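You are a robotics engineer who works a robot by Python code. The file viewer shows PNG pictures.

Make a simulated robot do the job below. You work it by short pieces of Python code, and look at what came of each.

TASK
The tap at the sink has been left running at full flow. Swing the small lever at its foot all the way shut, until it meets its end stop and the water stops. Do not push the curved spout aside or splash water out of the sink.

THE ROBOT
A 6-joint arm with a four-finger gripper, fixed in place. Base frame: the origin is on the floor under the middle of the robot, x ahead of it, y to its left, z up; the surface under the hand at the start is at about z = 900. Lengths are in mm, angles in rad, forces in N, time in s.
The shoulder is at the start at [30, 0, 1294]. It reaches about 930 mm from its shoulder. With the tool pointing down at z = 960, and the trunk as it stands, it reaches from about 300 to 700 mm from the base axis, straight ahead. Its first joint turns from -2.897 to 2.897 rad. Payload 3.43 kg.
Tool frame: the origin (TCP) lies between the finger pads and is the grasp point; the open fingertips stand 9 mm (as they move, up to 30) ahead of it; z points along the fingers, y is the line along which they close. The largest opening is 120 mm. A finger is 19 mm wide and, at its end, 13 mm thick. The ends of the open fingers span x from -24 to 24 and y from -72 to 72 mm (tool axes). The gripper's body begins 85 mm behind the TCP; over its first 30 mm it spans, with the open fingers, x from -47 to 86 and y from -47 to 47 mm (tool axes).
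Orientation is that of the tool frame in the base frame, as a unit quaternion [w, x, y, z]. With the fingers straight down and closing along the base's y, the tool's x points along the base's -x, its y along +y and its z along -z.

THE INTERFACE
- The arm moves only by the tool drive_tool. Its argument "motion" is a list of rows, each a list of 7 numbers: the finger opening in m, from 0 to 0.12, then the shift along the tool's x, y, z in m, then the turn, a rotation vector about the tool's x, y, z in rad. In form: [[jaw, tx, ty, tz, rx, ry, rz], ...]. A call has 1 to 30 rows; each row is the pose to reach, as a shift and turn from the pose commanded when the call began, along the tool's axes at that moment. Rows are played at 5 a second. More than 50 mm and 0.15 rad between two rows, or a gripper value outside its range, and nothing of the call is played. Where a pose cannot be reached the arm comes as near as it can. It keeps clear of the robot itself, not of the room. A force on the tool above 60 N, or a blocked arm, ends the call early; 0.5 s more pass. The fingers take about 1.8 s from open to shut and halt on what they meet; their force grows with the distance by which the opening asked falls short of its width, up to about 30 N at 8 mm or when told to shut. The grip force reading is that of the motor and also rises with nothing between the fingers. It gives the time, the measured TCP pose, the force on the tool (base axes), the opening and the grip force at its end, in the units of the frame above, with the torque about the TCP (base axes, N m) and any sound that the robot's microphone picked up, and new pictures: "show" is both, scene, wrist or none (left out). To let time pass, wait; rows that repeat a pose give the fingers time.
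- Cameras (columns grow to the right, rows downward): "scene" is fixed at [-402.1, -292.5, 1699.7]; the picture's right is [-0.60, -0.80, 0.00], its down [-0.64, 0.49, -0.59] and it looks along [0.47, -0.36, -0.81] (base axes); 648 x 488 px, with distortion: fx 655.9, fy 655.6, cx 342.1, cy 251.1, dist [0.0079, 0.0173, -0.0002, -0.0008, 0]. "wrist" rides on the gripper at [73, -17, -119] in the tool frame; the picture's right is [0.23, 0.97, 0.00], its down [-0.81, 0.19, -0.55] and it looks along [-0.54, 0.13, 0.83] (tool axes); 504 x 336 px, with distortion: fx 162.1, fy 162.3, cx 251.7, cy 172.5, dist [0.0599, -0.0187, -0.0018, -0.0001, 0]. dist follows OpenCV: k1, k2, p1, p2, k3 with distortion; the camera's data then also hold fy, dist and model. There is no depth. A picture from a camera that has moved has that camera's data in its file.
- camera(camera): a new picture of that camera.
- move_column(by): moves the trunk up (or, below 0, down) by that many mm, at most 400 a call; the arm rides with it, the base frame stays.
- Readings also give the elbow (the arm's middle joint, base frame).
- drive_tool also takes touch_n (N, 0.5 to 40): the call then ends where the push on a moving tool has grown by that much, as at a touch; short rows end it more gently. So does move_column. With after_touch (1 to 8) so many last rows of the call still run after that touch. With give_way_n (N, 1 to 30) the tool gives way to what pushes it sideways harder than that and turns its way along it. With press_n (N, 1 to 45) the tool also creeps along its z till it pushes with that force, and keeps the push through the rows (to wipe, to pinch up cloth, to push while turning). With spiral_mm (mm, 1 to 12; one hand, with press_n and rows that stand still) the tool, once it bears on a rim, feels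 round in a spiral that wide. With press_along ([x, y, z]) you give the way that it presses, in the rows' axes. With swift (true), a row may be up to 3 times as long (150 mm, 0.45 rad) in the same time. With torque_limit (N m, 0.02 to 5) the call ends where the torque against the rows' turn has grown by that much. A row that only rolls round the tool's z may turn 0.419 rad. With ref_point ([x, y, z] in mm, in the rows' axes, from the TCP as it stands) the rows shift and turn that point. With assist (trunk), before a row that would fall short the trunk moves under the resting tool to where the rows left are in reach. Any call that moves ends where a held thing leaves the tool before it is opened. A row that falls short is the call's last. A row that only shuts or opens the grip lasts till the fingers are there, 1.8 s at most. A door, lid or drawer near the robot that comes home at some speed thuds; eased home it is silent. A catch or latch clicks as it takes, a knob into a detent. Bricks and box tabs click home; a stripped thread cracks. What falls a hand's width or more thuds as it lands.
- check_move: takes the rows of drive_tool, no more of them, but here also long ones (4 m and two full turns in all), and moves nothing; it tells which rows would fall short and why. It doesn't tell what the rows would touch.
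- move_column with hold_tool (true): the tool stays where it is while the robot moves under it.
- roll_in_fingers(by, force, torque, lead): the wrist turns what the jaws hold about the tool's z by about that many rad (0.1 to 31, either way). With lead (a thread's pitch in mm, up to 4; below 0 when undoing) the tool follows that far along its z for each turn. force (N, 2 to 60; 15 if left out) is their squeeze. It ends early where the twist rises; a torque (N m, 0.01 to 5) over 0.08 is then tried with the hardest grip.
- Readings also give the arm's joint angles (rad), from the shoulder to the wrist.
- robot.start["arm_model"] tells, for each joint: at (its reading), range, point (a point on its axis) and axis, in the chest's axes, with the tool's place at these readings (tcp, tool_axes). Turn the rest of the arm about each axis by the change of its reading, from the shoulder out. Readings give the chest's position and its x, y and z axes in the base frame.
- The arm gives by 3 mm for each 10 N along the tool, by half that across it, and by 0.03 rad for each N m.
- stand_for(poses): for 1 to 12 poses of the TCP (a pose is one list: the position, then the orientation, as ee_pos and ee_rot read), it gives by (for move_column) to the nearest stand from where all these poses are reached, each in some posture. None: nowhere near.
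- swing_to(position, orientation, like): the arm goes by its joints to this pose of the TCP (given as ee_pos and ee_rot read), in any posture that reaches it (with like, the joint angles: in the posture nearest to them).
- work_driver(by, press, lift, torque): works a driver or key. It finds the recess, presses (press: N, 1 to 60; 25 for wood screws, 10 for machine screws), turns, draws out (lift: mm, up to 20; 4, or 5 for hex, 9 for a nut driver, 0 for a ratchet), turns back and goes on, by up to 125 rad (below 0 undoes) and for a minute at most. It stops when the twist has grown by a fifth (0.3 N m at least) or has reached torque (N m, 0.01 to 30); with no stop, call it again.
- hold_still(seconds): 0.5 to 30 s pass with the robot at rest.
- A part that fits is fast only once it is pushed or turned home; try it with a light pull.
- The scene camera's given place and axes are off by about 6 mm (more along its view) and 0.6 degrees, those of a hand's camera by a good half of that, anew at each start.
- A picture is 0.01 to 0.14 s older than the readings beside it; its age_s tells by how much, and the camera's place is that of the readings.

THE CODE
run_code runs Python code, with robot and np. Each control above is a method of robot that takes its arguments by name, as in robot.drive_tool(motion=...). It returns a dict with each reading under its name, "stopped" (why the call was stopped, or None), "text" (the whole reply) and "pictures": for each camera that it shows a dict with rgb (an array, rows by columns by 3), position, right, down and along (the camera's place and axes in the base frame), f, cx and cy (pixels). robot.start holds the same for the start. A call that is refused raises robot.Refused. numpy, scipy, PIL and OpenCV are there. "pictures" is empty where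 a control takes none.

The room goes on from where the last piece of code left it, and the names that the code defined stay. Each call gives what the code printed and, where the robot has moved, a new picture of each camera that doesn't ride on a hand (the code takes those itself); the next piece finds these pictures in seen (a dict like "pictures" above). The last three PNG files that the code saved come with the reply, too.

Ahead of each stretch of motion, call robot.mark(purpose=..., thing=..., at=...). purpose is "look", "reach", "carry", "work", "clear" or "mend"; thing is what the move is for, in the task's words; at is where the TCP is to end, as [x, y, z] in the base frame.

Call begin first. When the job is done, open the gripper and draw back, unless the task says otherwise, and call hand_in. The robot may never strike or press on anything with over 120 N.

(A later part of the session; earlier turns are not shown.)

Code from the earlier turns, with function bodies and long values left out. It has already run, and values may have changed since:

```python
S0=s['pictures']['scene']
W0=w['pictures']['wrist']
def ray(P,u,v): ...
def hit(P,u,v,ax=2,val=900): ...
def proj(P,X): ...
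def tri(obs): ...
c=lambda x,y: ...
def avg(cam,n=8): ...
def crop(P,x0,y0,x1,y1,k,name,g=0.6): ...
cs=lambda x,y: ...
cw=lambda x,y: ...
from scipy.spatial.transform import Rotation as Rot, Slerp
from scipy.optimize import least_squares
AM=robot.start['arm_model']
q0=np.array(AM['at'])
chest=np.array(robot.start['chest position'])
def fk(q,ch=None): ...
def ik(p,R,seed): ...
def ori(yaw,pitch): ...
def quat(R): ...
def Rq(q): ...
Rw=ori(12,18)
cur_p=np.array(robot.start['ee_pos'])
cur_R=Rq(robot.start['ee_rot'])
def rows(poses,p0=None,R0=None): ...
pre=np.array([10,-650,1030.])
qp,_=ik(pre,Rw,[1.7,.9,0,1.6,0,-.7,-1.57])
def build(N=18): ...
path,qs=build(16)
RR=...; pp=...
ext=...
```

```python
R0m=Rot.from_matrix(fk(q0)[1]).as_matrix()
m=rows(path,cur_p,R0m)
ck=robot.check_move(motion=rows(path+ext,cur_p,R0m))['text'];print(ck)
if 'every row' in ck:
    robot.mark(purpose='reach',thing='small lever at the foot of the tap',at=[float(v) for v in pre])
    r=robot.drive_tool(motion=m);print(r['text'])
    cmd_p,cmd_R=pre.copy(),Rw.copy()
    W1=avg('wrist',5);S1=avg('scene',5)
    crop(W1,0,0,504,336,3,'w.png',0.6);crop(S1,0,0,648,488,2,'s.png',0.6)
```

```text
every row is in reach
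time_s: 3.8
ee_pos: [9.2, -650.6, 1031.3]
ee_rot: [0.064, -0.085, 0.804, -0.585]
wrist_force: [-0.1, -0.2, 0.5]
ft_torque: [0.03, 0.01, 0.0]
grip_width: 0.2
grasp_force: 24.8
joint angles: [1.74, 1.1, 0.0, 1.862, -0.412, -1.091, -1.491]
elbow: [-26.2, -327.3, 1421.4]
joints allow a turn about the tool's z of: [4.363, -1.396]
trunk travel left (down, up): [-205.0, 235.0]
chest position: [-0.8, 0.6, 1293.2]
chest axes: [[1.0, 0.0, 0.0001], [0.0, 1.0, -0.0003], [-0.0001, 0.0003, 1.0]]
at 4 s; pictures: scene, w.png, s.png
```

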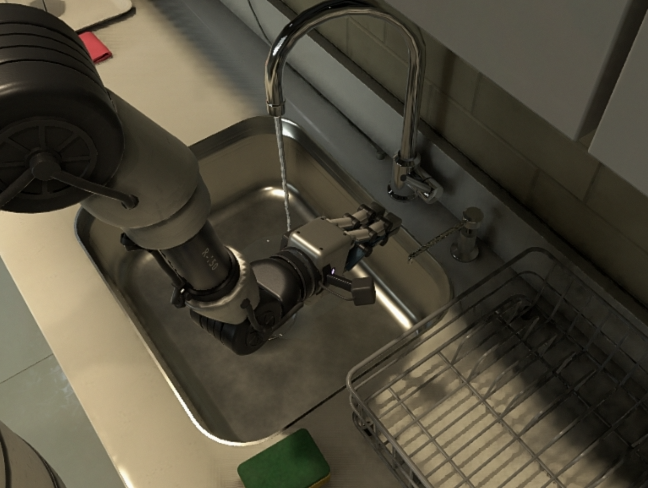

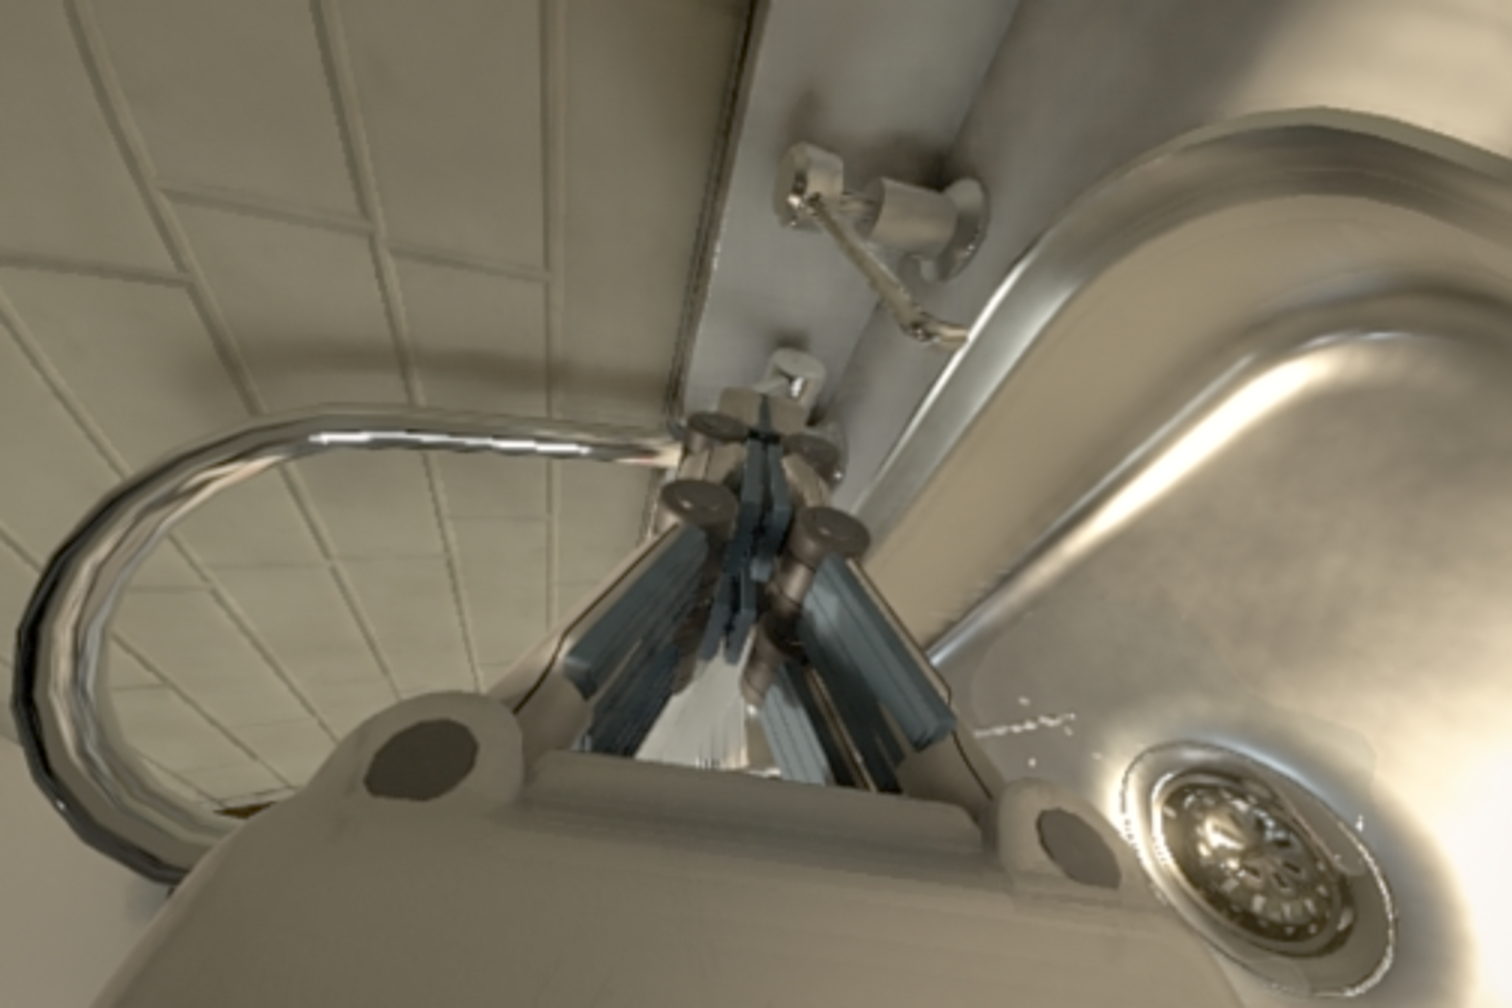

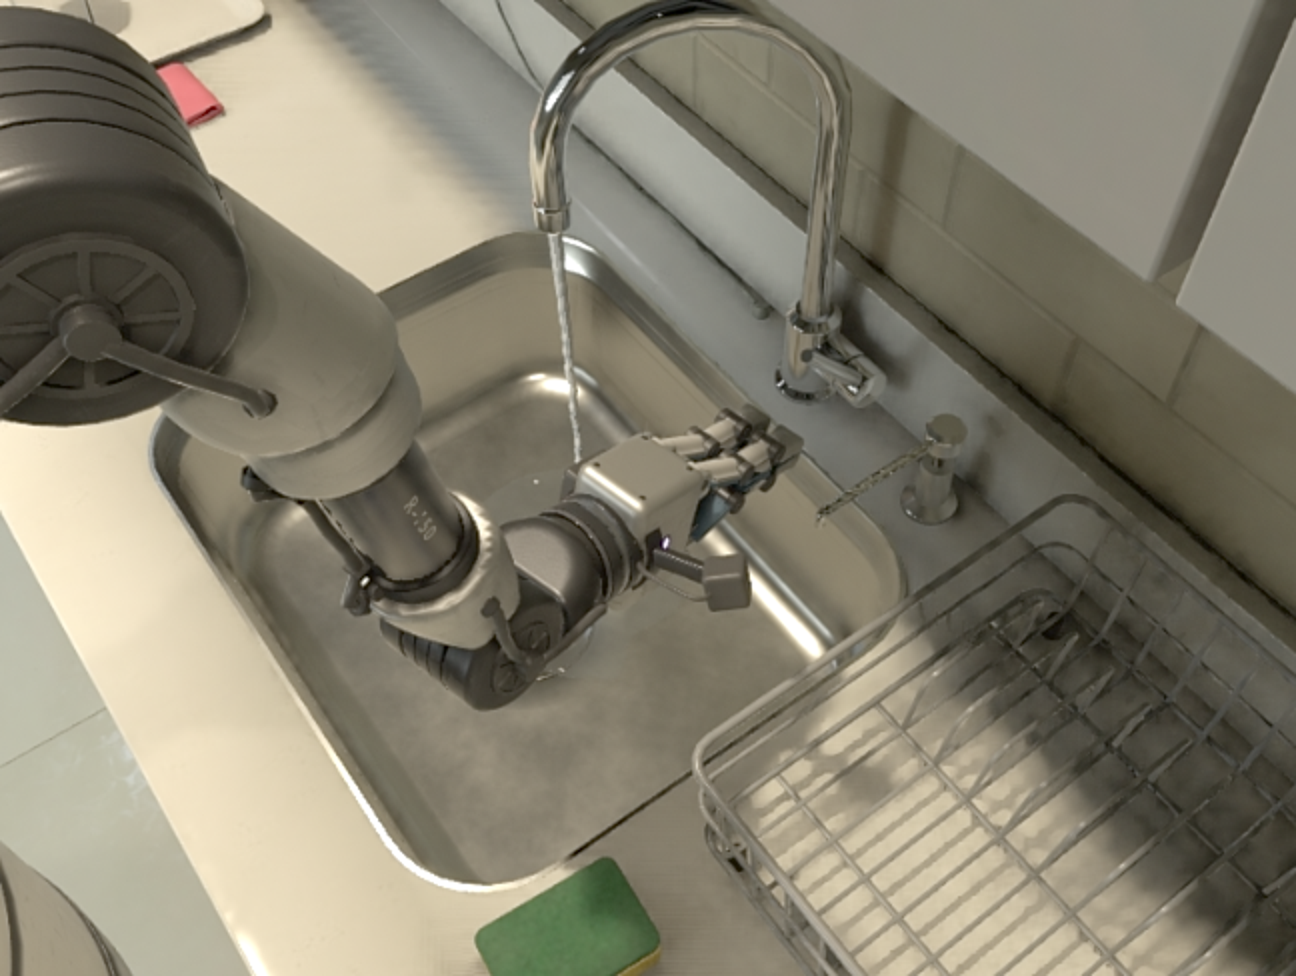

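```python
crop(W1,220,105,300,185,13,'wc.png',0.8)
crop(S1,340,160,450,260,10,'sc.png',0.7)
p1=np.array(r['ee_pos']);R1=Rq(r['ee_rot'])
for z in (0,10,20,30):
    pts=[p1+R1@[x,y,z] for x,y in((24,-13),(24,13),(-24,-13))]
    print(z,((proj(W1,pts)-[220,105]+.5)*13).round().tolist(),((proj(S1,pts)-[340,160]+.5)*10).round().tolist())
pts=[[36.1,-728.8,1037],[37.8,-784.2,972.2],[30.7,-795,958.7],[36.8,-802,948.4]]
print((proj(W1,pts)-[220,105]+.5)*13)
```

```text
0 [[287.0, 456.0], [708.0, 550.0], [154.0, 1077.0]] [[482.0, 612.0], [433.0, 767.0], [195.0, 426.0]]
10 [[295.0, 394.0], [691.0, 484.0], [168.0, 993.0]] [[526.0, 584.0], [477.0, 738.0], [241.0, 400.0]]
20 [[302.0, 340.0], [675.0, 426.0], [181.0, 918.0]] [[570.0, 556.0], [520.0, 709.0], [286.0, 374.0]]
30 [[309.0, 291.0], [662.0, 374.0], [192.0, 849.0]] [[612.0, 528.0], [562.0, 681.0], [330.0, 348.0]]
[[ 79.64 432.42]
 [526.12 217.29]
 [616.95 133.72]
 [653.92 159.12]]
at 4 s; pictures: wc.png, sc.png
```

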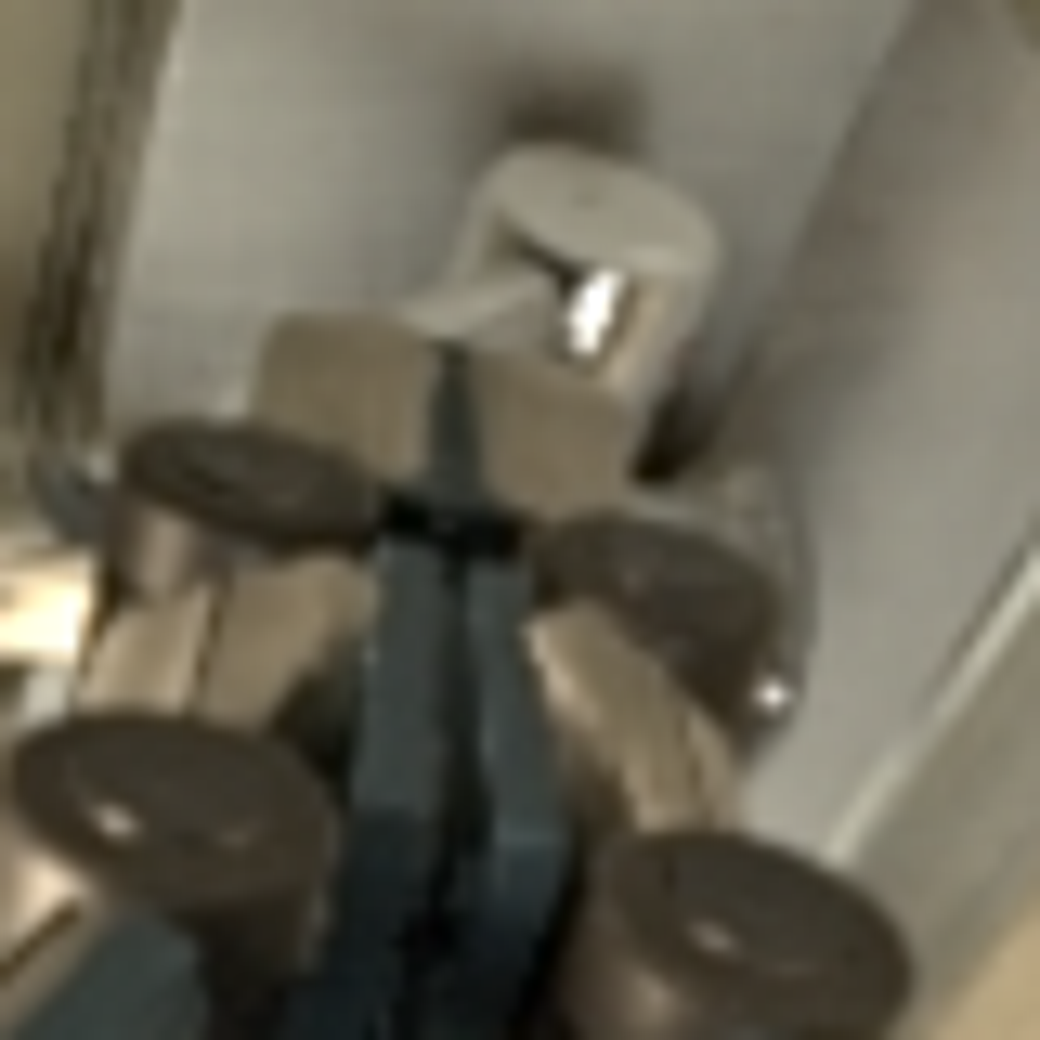

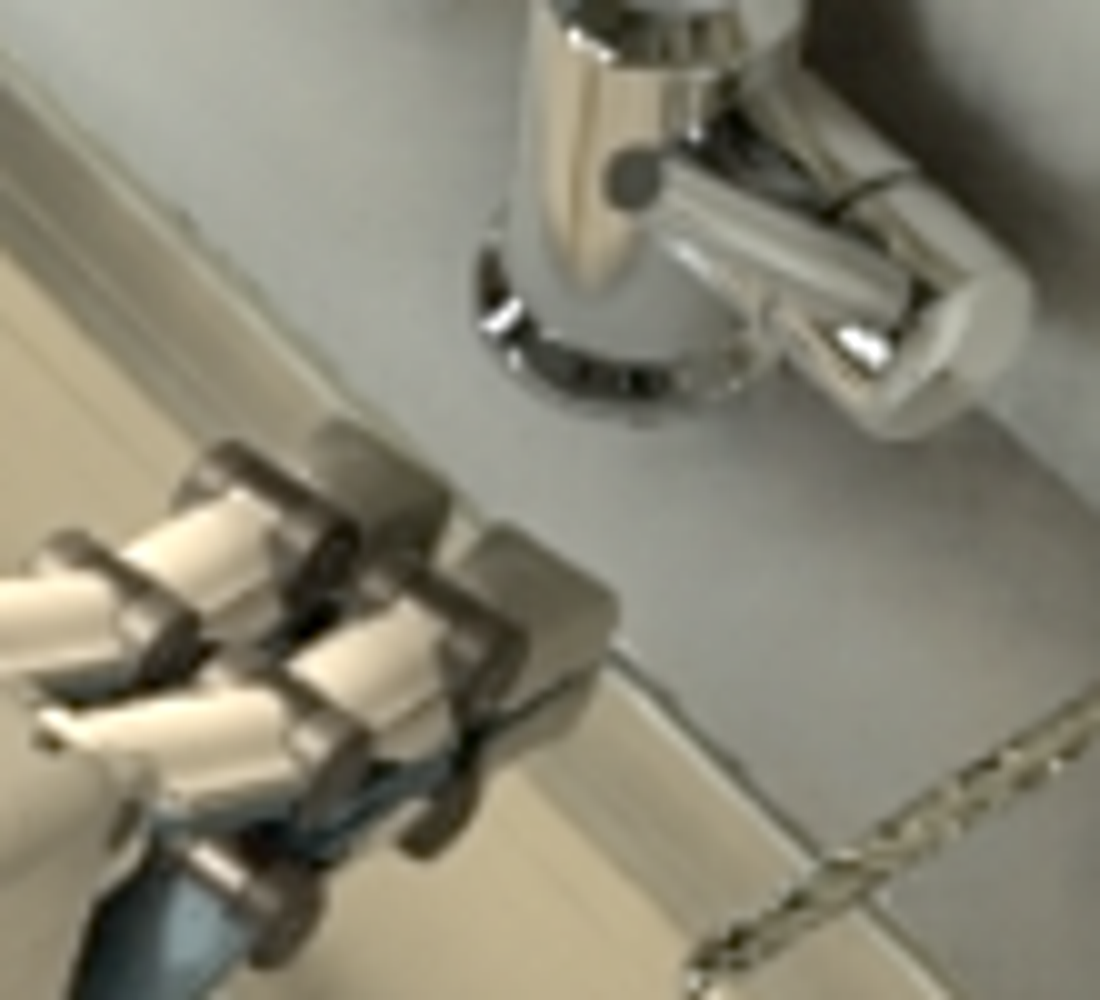

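```python
w1=lambda x,y:(220+(x+.5)/13-.5,105+(y+.5)/13-.5)
s1=lambda x,y:(340+(x+.5)/10-.5,160+(y+.5)/10-.5)
w3=lambda x,y:((x+.5)/3-.5,(y+.5)/3-.5)
def adj(P,e):
    R=np.array([P['right'],P['down'],P['along']]).T
    R2=R@Rot.from_rotvec(e[:3]).as_matrix();Q=dict(P)
    Q['right'],Q['down'],Q['along']=R2.T;Q['position']=np.array(P['position'])+R@e[3:6];return Q
obs={'tip':[('S',cs(370,492)),('W0',cw(358,693)),('W1',w1(72,500))],
 'root':[('S',cs(690,655)),('W0',cw(372,515)),('W1',w1(528,292))],
 'hubend':[('S',cs(795,730)),('W1',w1(602,205))],
 'soap':[('S',c(792,590)),('W0',cw(100,290)),('W1',w3(792,183))]}
names=list(obs)
def res(x):
    C={'S':adj(S0,x[:6]),'W0':adj(W0,x[6:12]),'W1':adj(W1,x[6:12])};zf=x[12];out=[]
    for i,n in enumerate(names):
        for k,uv in obs[n]: out+=list((proj(C[k],x[13+3*i:16+3*i])[0]-uv)/0.6)
    T=lambda *v:p1+R1@np.array(v)
    for X,uv in ((T(24,-13,zf),s1(625,592)),(T(-24,-13,zf),s1(340,410)),(T(5,-13,zf),s1(505,517)),(T(-5,-13,zf),s1(455,485)),(T(24,0,zf),s1(597,672))): out+=list((proj(C['S'],X)[0]-uv)/0.8)
    for X,uv in ((T(24,-13,zf),w1(275,298)),(T(24,0,zf),w1(455,338)),(T(24,13,zf),w1(635,398))): out+=list((proj(C['W1'],X)[0]-uv)/0.8)
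    out+=list(x[:3]/0.007)+list(x[3:6]/[4,4,7])+list(x[6:9]/0.004)+list(x[9:12]/[2.3,2.3,3.5])+[(zf-22)/6]
    return np.array(out)
x0=np.r_[np.zeros(12),22,36,-729,1037,38,-784,972,31,-795,958,-49,-785,1001]
sol=least_squares(res,x0,x_scale='jac');x=sol.x
sd=np.sqrt(np.diag(np.linalg.inv(sol.jac.T@sol.jac)))
print(sol.cost,np.degrees(x[:3]),x[3:6],np.degrees(x[6:9]),x[9:12],'zf',x[12],sd[12])
for i,n in enumerate(names):print(n,x[13+3*i:16+3*i],sd[13+3*i:16+3*i])
print(sol.fun)
eS,eW=x[:6],x[6:12];SC=adj(S0,eS)
print('base',hit(SC,*cs(365,650)),'seam',hit(SC,*cs(640,590),1,x[20]),'pipe',hit(SC,417,50,1,x[20]))
```

```text
9.166164571219644 [ 0.25 -0.23  0.09] [-2.36 -1.89 -2.88] [-0.25  0.24 -0.41] [1.9  0.42 2.67] zf 22.654686757407255 2.4498404152989814
tip [  49.58 -732.61 1031.29] [1.43 2.43 1.19]
root [  55.18 -792.91  960.49] [1.98 3.48 2.33]
hubend [  45.99 -801.84  949.82] [1.99 3.66 2.61]
soap [ -35.77 -793.9   989.38] [1.1  2.75 1.47]
[-0.03  0.56 -0.74  1.17  0.61  0.09  0.27 -0.04  0.43  0.48 -0.02 -0.27
 -0.36 -0.28  0.25 -0.42  0.68  0.48  0.69 -0.54 -1.02  0.36 -0.38 -0.15
 -0.19  0.01  0.41  0.17 -0.72 -0.54 -0.02 -0.55 -0.68 -0.06  0.26  0.54
  0.75 -0.95  0.61 -0.56  0.22 -0.59 -0.47 -0.41 -1.08  1.03 -1.81  0.83
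  0.18  0.76  0.11]
base [ 117.81 -801.56  900.  ] seam [  72.99 -801.84  950.12] pipe [ 118.42 -801.84 1170.74]
at 4 s; pictures: none, as the robot has not moved
```

```python
edge=np.array([-14.5,-13,22.6]);HUB=np.array([51.,-802,950])
def arc(th,rad=88):
    t=np.radians(th);return HUB+np.array([0,rad*np.sin(t)+5*np.cos(t),rad*np.cos(t)-5*np.sin(t)])-Rw@edge
goal=arc(45.5);print(goal)
B=[cmd_p,cmd_p+[8,-20,-14],goal+[-3,20,2],goal]
ps=[]
for i in range(1,6):
    s=np.sin(np.pi/2*i/5)*.5+.5*i/5
    ps.append((0,(1-s)**3*B[0]+3*s*(1-s)**2*B[1]+3*s*s*(1-s)*B[2]+s**3*B[3],Rw))
robot.mark(purpose='reach',thing='small lever at the foot of the tap',at=[float(v) for v in goal])
r=robot.drive_tool(motion=rows(ps,cmd_p,cmd_R));print(r['text'])
cmd_p=goal.copy()
W2=avg('wrist',5);S2=avg('scene',5)
crop(W2,190,90,330,220,8,'wc.png',0.7);crop(S2,360,130,470,230,10,'sc.png',0.7)
```

```text
[  31.51 -713.79 1002.73]
time_s: 5.1
ee_pos: [29.9, -715.9, 1003.6]
ee_rot: [0.064, -0.085, 0.804, -0.585]
wrist_force: [-0.3, -0.8, -0.7]
ft_torque: [0.03, 0.0, -0.02]
grip_width: 0.2
grasp_force: 24.7
joint angles: [1.672, 1.229, 0.0, 1.58, -0.374, -0.944, -1.442]
elbow: [-4.4, -345.0, 1379.8]
joints allow a turn about the tool's z of: [4.363, -1.571]
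trunk travel left (down, up): [-205.0, 235.0]
chest position: [-0.7, 0.2, 1293.2]
chest axes: [[1.0, 0.0, 0.0], [0.0, 1.0, 0.0001], [0.0, -0.0001, 1.0]]
at 5 s; pictures: scene, wc.png, sc.png
```

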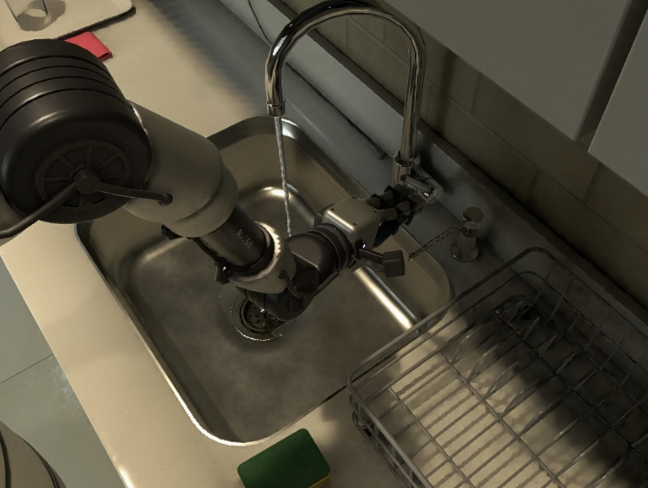

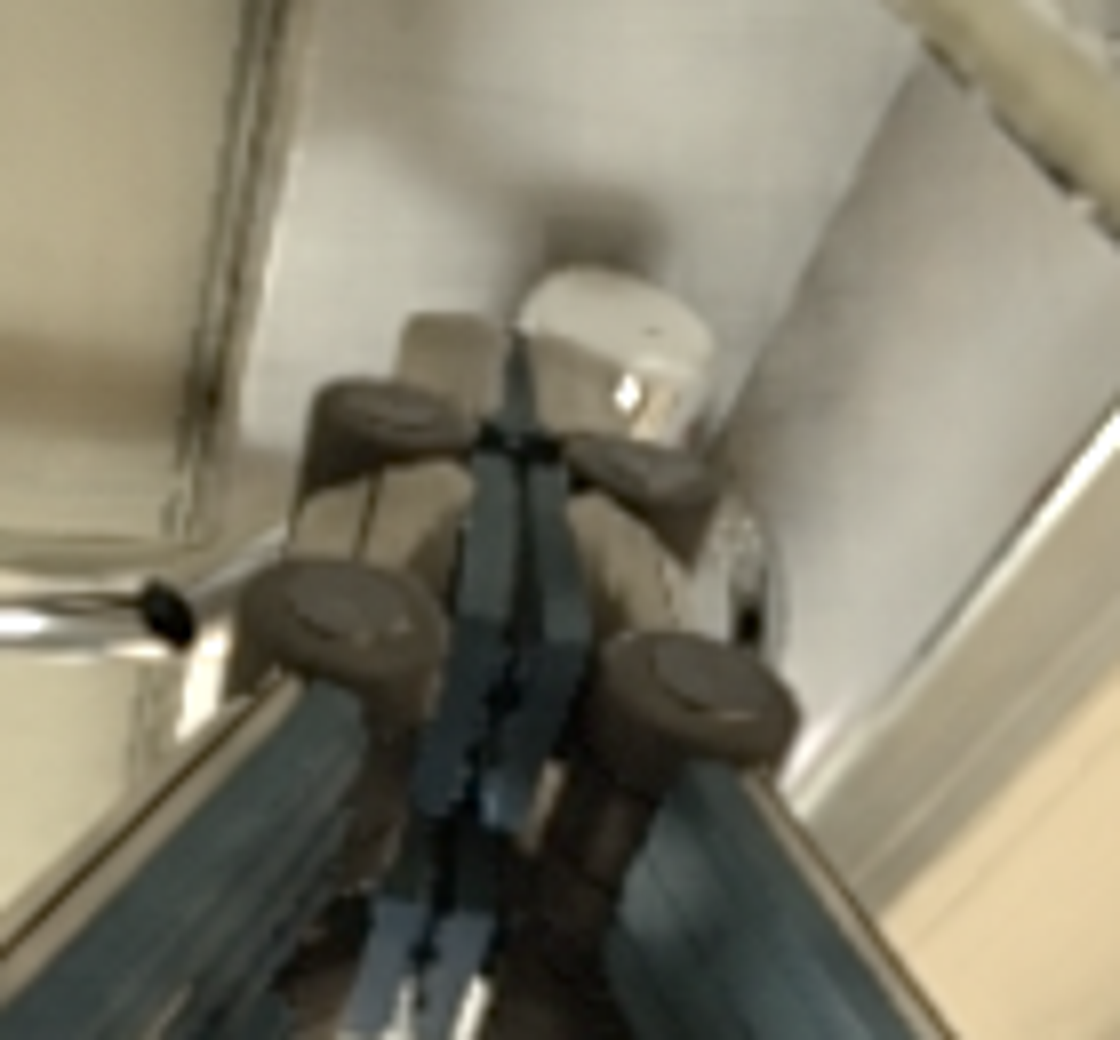

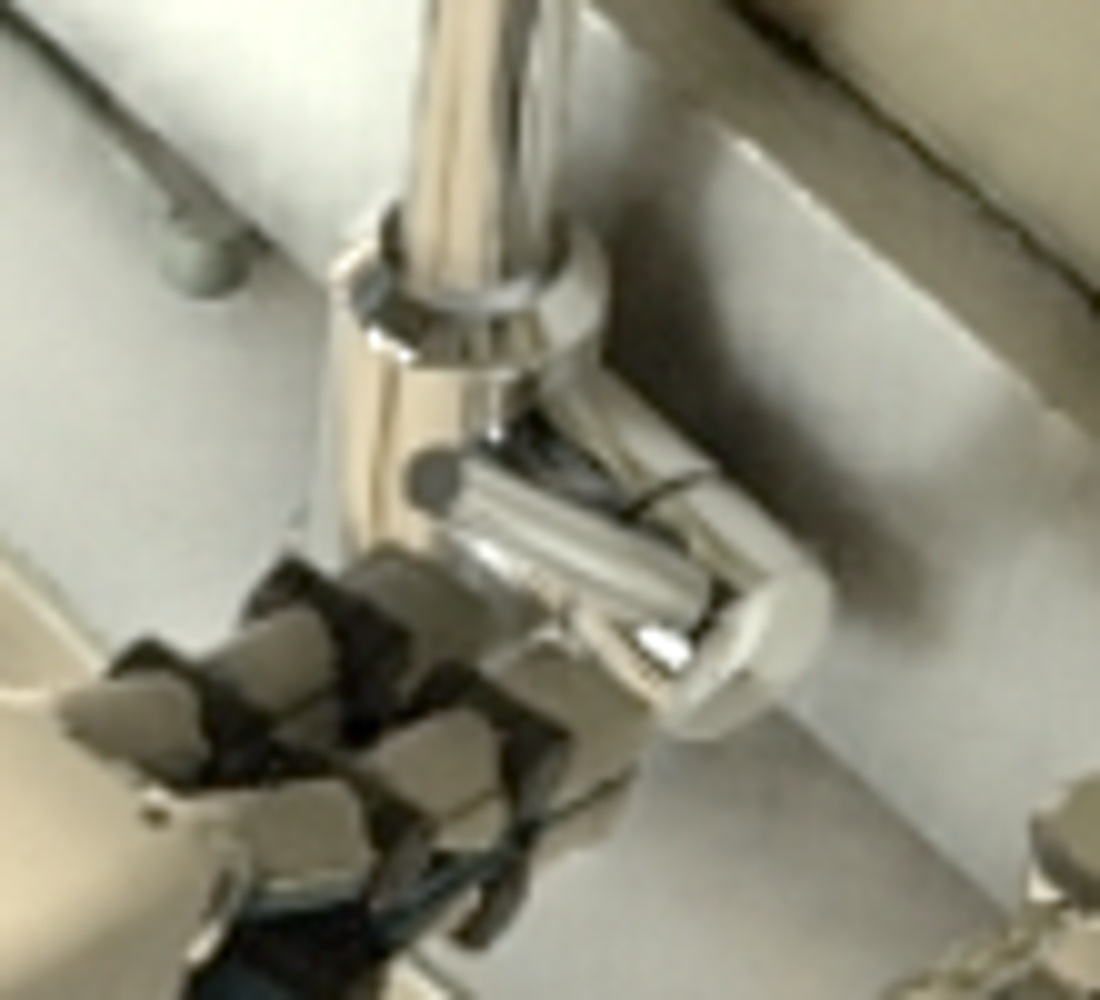

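```python
w2=lambda x,y:(190+(x+.5)/8-.5,90+(y+.5)/8-.5)
s2=lambda x,y:(360+(x+.5)/10-.5,130+(y+.5)/10-.5)
p2=np.array(r['ee_pos']);R2=Rq(r['ee_rot'])
obs['tip'].append(('W2',w2(167,613)));obs['hubend'].append(('W2',w2(616,322)))
def res2(x):
    C={'S':adj(S0,x[:6]),'W0':adj(W0,x[6:12]),'W1':adj(W1,x[6:12]),'W2':adj(W2,x[6:12])};zf=x[12];out=[]
    for i,n in enumerate(names):
        for k,uv in obs[n]: out+=list((proj(C[k],x[13+3*i:16+3*i])[0]-uv)/0.6)
    T=lambda *v:p1+R1@np.array(v);U=lambda *v:p2+R2@np.array(v)
    for X,uv in ((T(24,-13,zf),s1(625,592)),(T(-24,-13,zf),s1(340,410)),(T(5,-13,zf),s1(505,517)),(T(-5,-13,zf),s1(455,485)),(T(24,0,zf),s1(597,672)),(U(-24,-13,zf),s2(385,535)),(U(24,0,zf),s2(640,778))): out+=list((proj(C['S'],X)[0]-uv)/0.8)
    for X,uv in ((T(24,-13,zf),w1(275,298)),(T(24,0,zf),w1(455,338)),(T(24,13,zf),w1(635,398))): out+=list((proj(C['W1'],X)[0]-uv)/0.8)
    out+=list(x[:3]/0.007)+list(x[3:6]/[4,4,7])+list(x[6:9]/0.004)+list(x[9:12]/[2.3,2.3,3.5])+[(zf-22)/6]
    return np.array(out)
sol=least_squares(res2,x,x_scale='jac');x=sol.x
sd=np.sqrt(np.diag(np.linalg.inv(sol.jac.T@sol.jac)))
print(sol.cost,'zf',x[12])
for i,n in enumerate(names):print(n,x[13+3*i:16+3*i],sd[13+3*i:16+3*i],'tool',R2.T@(x[13+3*i:16+3*i]-p2))
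print('edge',p2+R2@edge)
eS,eW=x[:6],x[6:12];SC=adj(S0,eS)
```

```text
13.587229674360833 zf 22.86749012285485
tip [  48.62 -731.98 1032.24] [1.2  1.87 0.81] tool [-15.   -33.25   9.93]
root [  54.72 -792.9   960.9 ] [1.89 3.08 2.22] tool [-7.82 15.91 89.74]
hubend [  44.91 -800.23  952.44] [1.71 3.14 2.02] tool [ 3.34 22.36 97.17]
soap [ -35.99 -794.02  989.64] [1.03 2.46 1.43] tool [80.97 -6.16 63.6 ]
edge [  49.45 -737.76 1009.08]
at 5 s; pictures: none, as the robot has not moved
```

```python
ths=[43.5,41.5,39.5,37.5,35,32,29,26,23,20,17,14,11,8.5,6.5,5,3.7,2.5,1.3,0.1,-1.1,-2.3,-3.5,-4.7,-5.9]
ps=[(0,arc(t),Rw) for t in ths]
robot.mark(purpose='work',thing='small lever at the foot of the tap',at=[float(v) for v in arc(0)])
r=robot.drive_tool(motion=rows(ps,cmd_p,cmd_R),touch_n=11);print(r['text'])
p3=np.array(r['ee_pos']);R3=Rq(r['ee_rot']);e=p3+R3@edge;print('edge',e)
W3=avg('wrist',3);S3=avg('scene',3)
crop(W3,0,0,504,336,3,'w.png',0.6);crop(S3,360,110,480,230,9,'sc.png',0.7)
```

```text
time_s: 10.2
ee_pos: [30.2, -771.6, 1031.9]
ee_rot: [0.066, -0.089, 0.806, -0.581]
wrist_force: [-0.9, 5.1, -0.4]
ft_torque: [-0.02, -0.02, 0.09]
grip_width: 0.2
grasp_force: 25.0
joint angles: [1.665, 1.243, 0.0, 1.365, -0.447, -0.75, -1.333]
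elbow: [-1.0, -347.9, 1372.2]
joints allow a turn about the tool's z of: [4.363, -1.571]
trunk travel left (down, up): [-205.0, 235.0]
chest position: [0.9, -0.8, 1293.0]
chest axes: [[1.0, 0.0, 0.0001], [0.0, 1.0, -0.0005], [-0.0001, 0.0005, 1.0]]
stopped in row 23: the force on the tool changed by as much as was asked; the commanded pose now lies on the row's line, as far along as the tool got
edge [  49.96 -793.33 1037.14]
at 10 s; pictures: scene, w.png, sc.png
```

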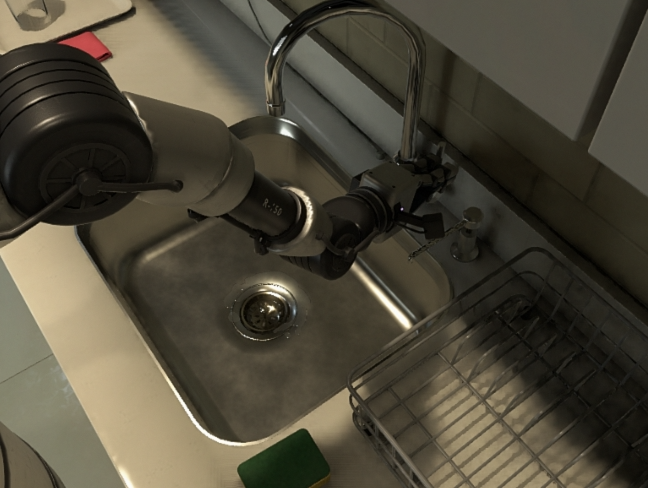

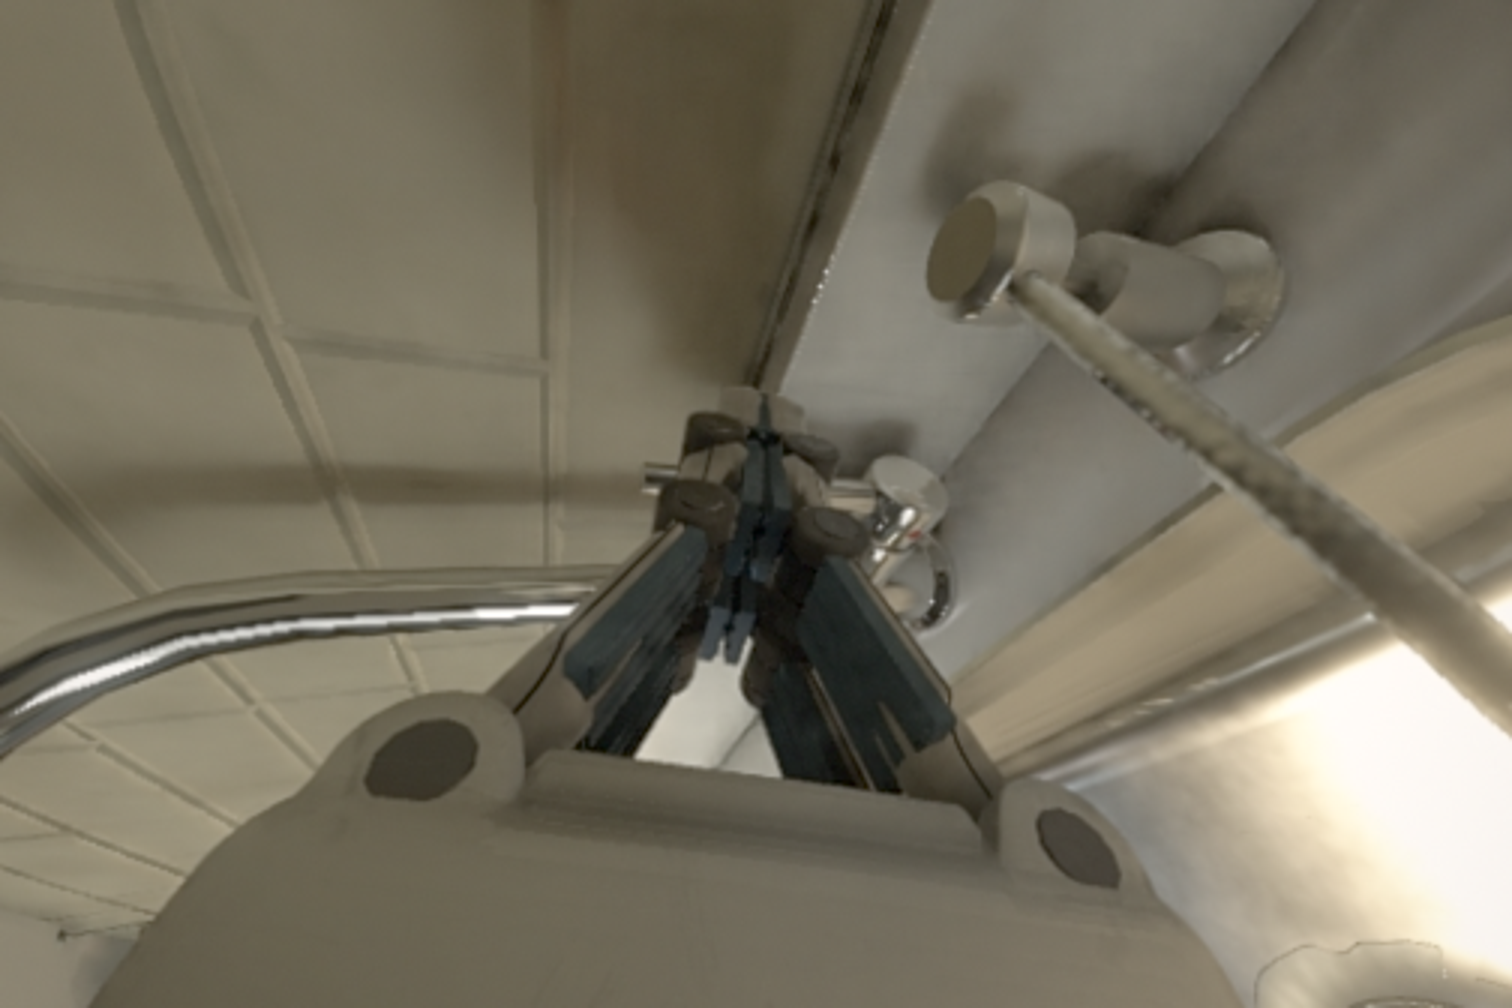

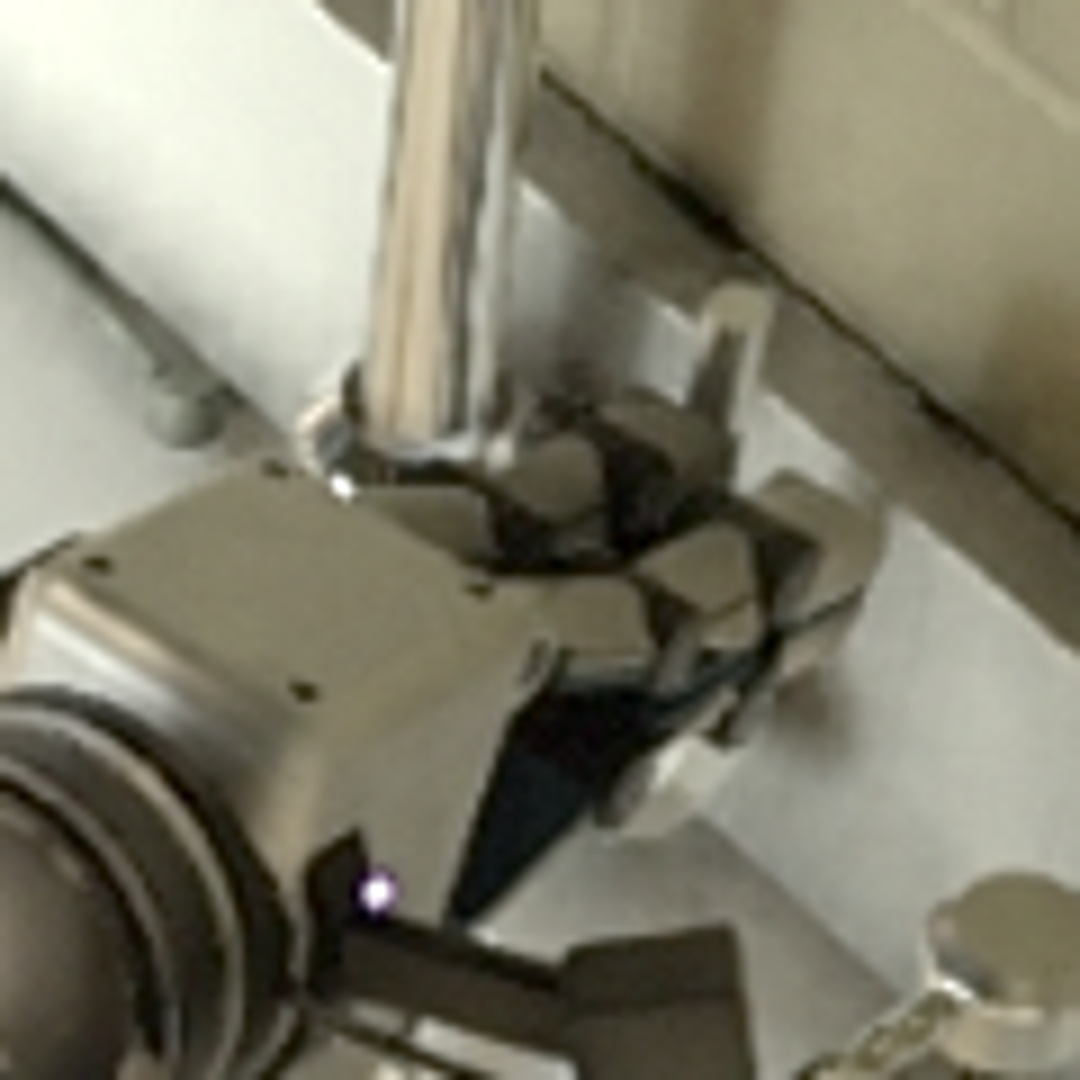

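```python
tip,err=tri([(SC,360+738.5/9-.5,110+308.5/9-.5),(adj(W3,eW),*w3(647,478))]);print(tip,err)
hub,err=tri([(SC,*cs(795,730)),(adj(W3,eW),*w3(909,482))]);print(hub,err)
print('angle from upright',np.degrees(np.arctan2(tip[1]-hub[1],tip[2]-hub[2])))
S3=avg('scene',4);crop(S3,230,70,330,170,9,'sc.png',0.7)
cmd_p=arc(1.5);goal=np.array([0.,-630,1085])
back=[(0.12*max(0,(i-2)/6),cmd_p+(goal-cmd_p)*(3*(i/8)**2-2*(i/8)**3),Rw) for i in range(1,9)]
print(robot.check_move(motion=rows(back,cmd_p,cmd_R))['text'])
```

```text
[  50.77 -801.37 1054.78] [np.float64(0.8), np.float64(0.8)]
[  42.81 -797.6   955.12] [np.float64(1.1), np.float64(1.1)]
angle from upright -2.166465116065388
every row is in reach
at 10 s; pictures: scene, sc.png
```

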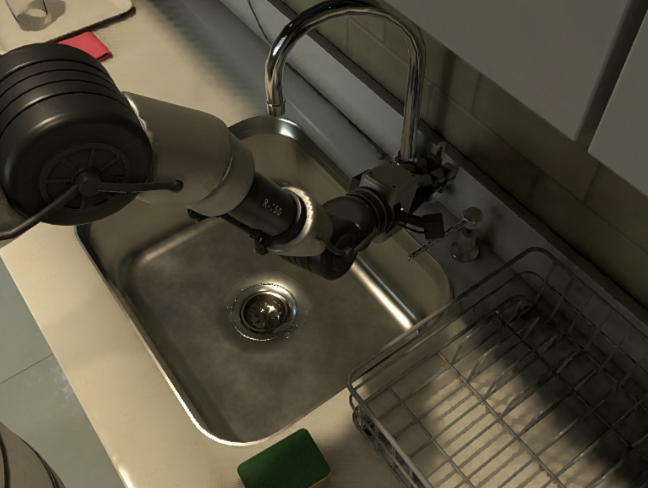

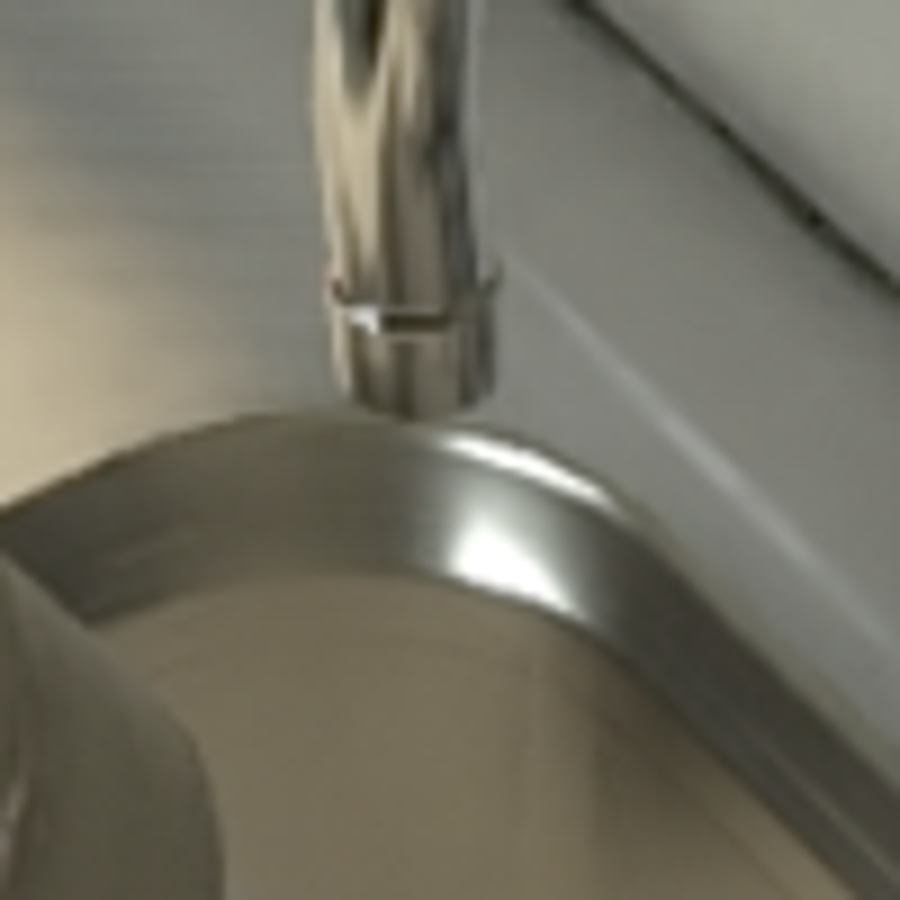

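```python
robot.mark(purpose='clear',thing='small lever at the foot of the tap',at=[float(v) for v in goal])
r=robot.drive_tool(motion=rows(back,cmd_p,cmd_R));print(r['text'])
import time;time.sleep(1.5)
S4=avg('scene',5);W4=avg('wrist',3)
crop(S4,240,0,500,280,4,'sc.png',0.7);crop(W4,0,0,504,336,3,'w.png',0.6)
a=np.hstack([S3['rgb'][130:210,410:460],S4['rgb'][130:210,410:460]])
crop({'rgb':a},0,0,100,80,12,'cmp.png',0.7)
```

```text
time_s: 12.2
ee_pos: [0.3, -629.0, 1087.1]
ee_rot: [0.062, -0.084, 0.805, -0.585]
wrist_force: [0.7, 0.3, -0.3]
ft_torque: [-0.02, -0.01, -0.01]
grip_width: 119.9
grasp_force: 0.2
joint angles: [1.766, 0.929, 0.0, 2.016, -0.438, -1.077, -1.484]
elbow: [-30.3, -302.4, 1476.0]
joints allow a turn about the tool's z of: [4.363, -1.396]
trunk travel left (down, up): [-205.0, 235.0]
chest position: [0.7, -0.2, 1294.0]
chest axes: [[1.0, 0.0, -0.0001], [0.0, 1.0, 0.0001], [0.0001, -0.0001, 1.0]]
at 12 s; pictures: scene, sc.png, w.png, cmp.png
```

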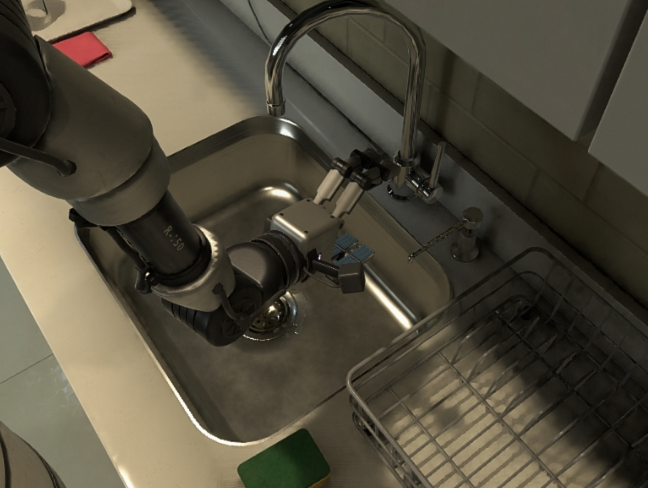

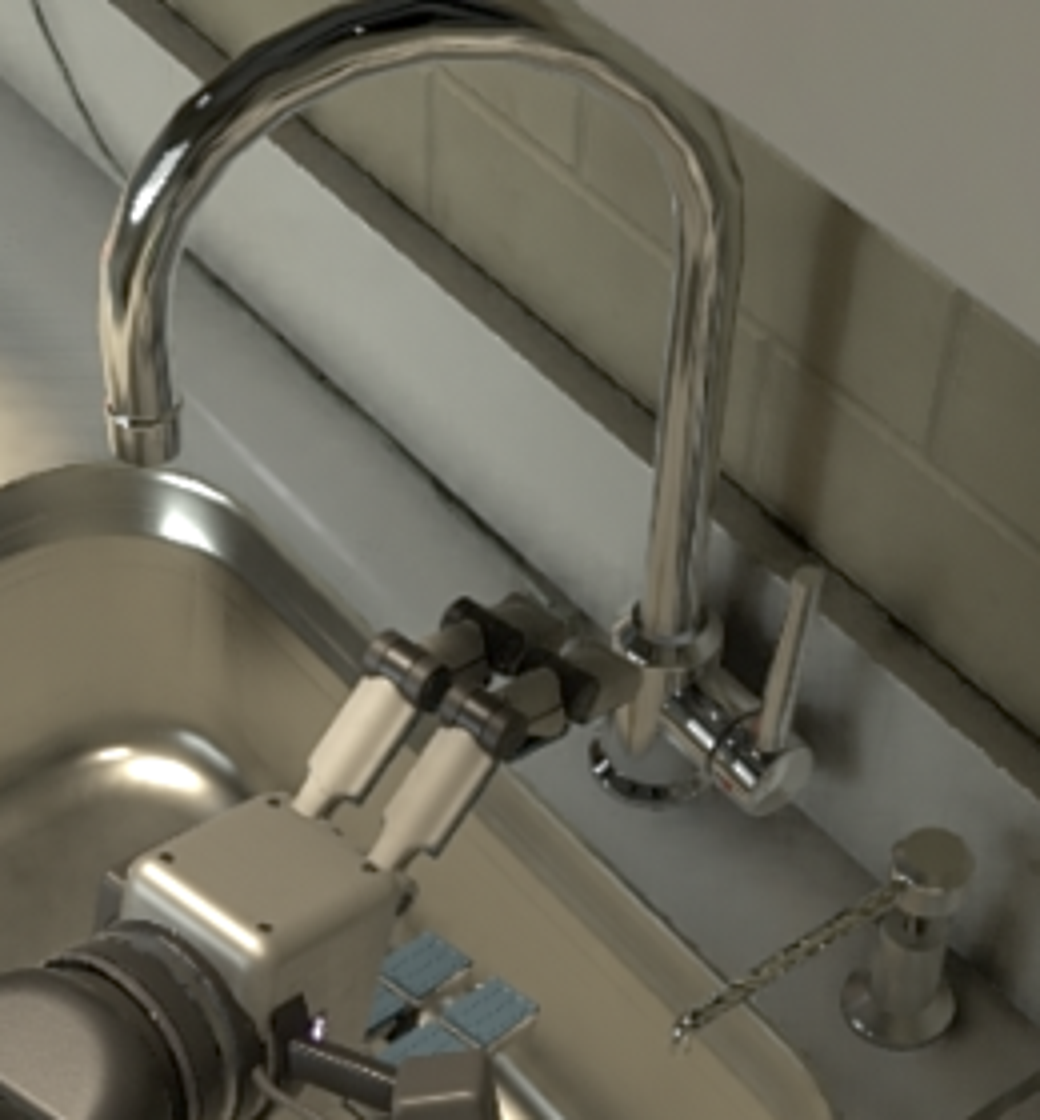

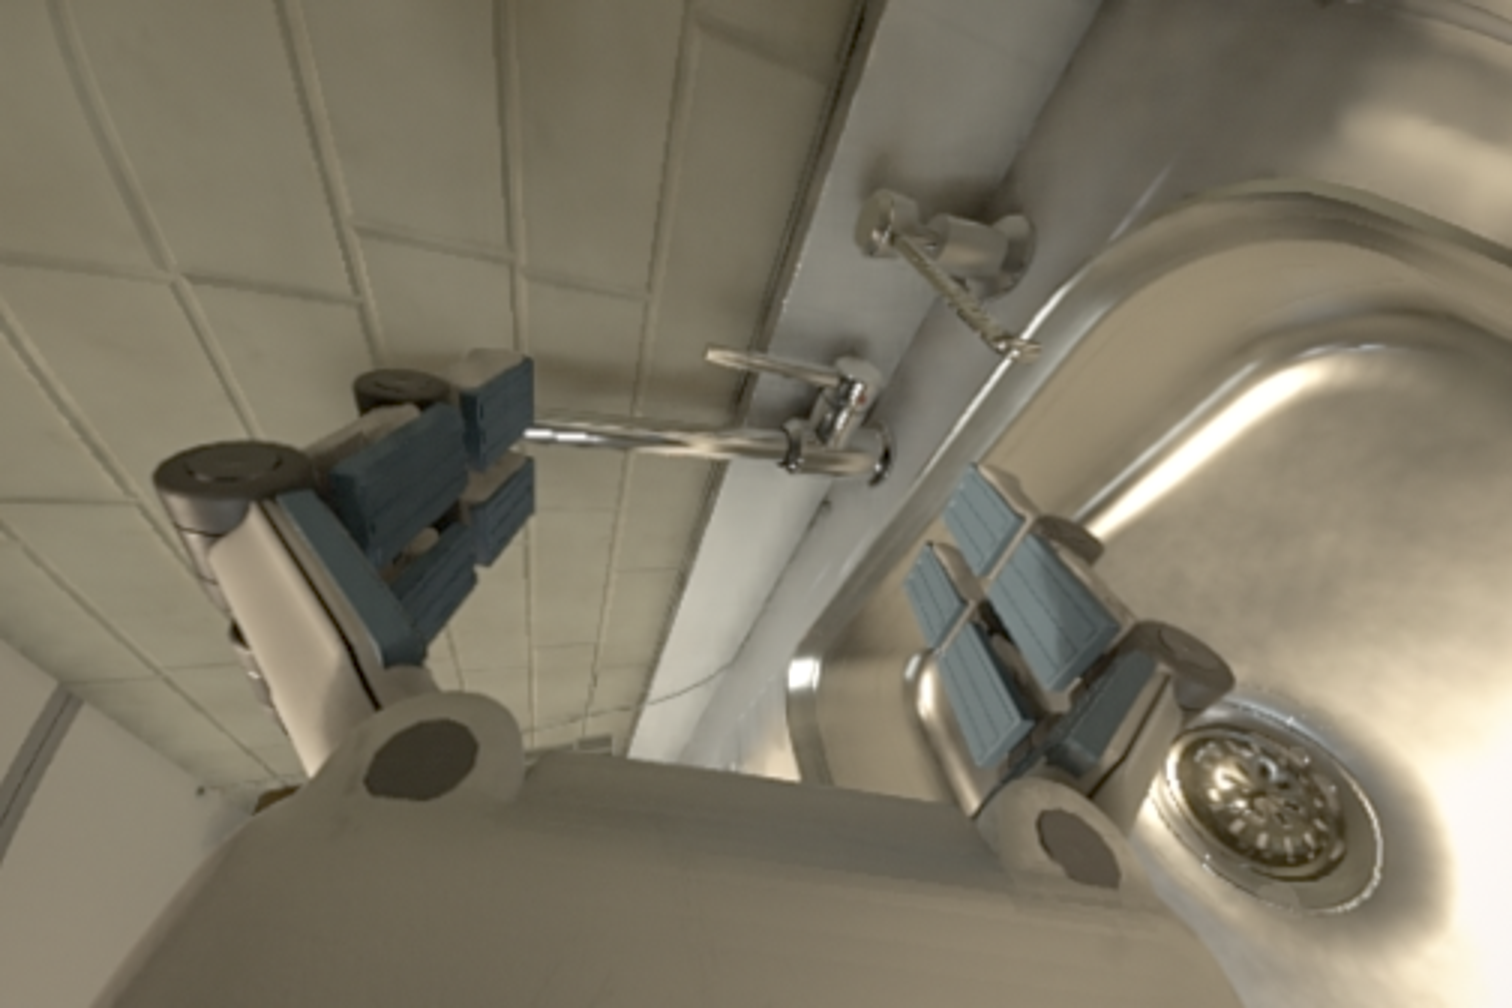

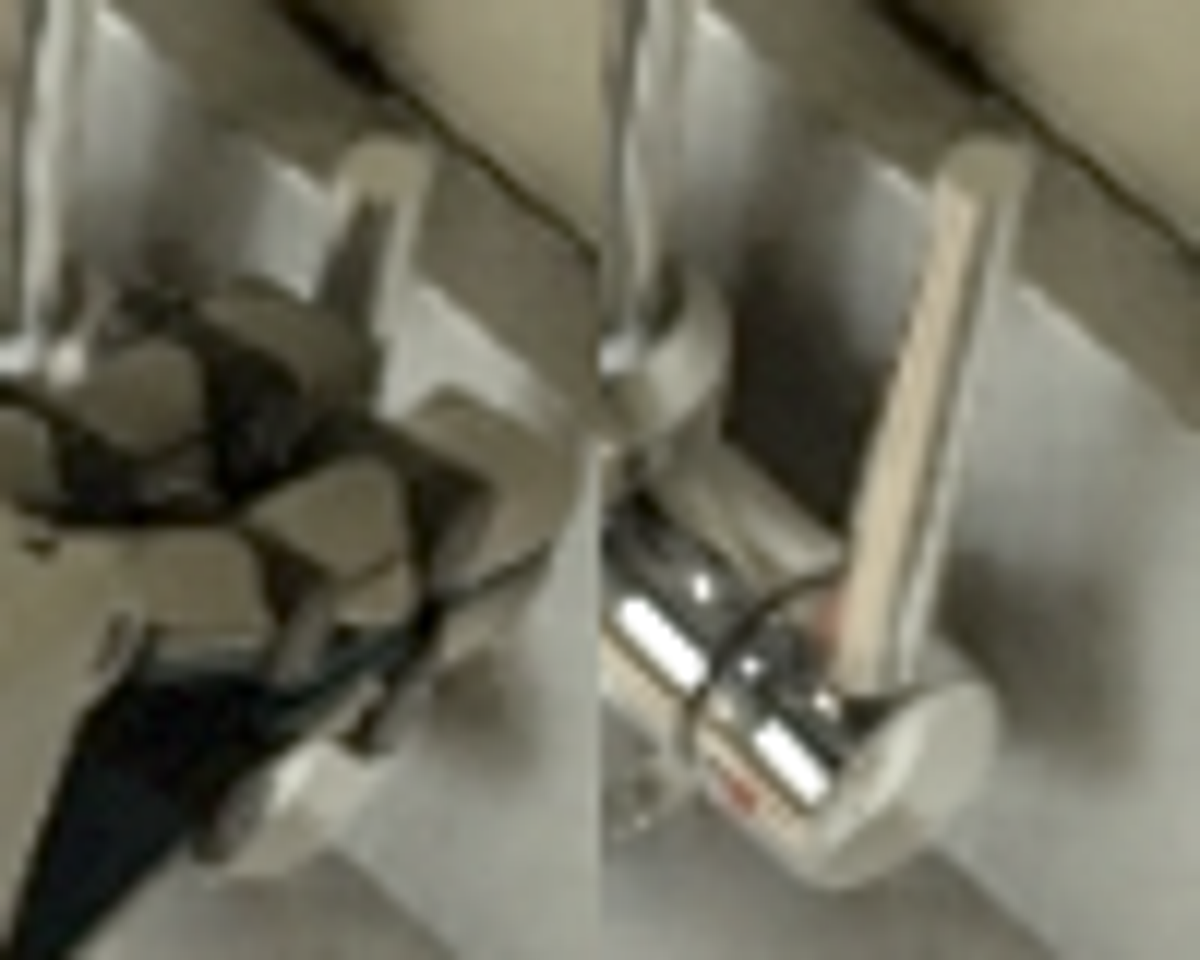

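Request:
hand_in()

```text
Handed in.
```

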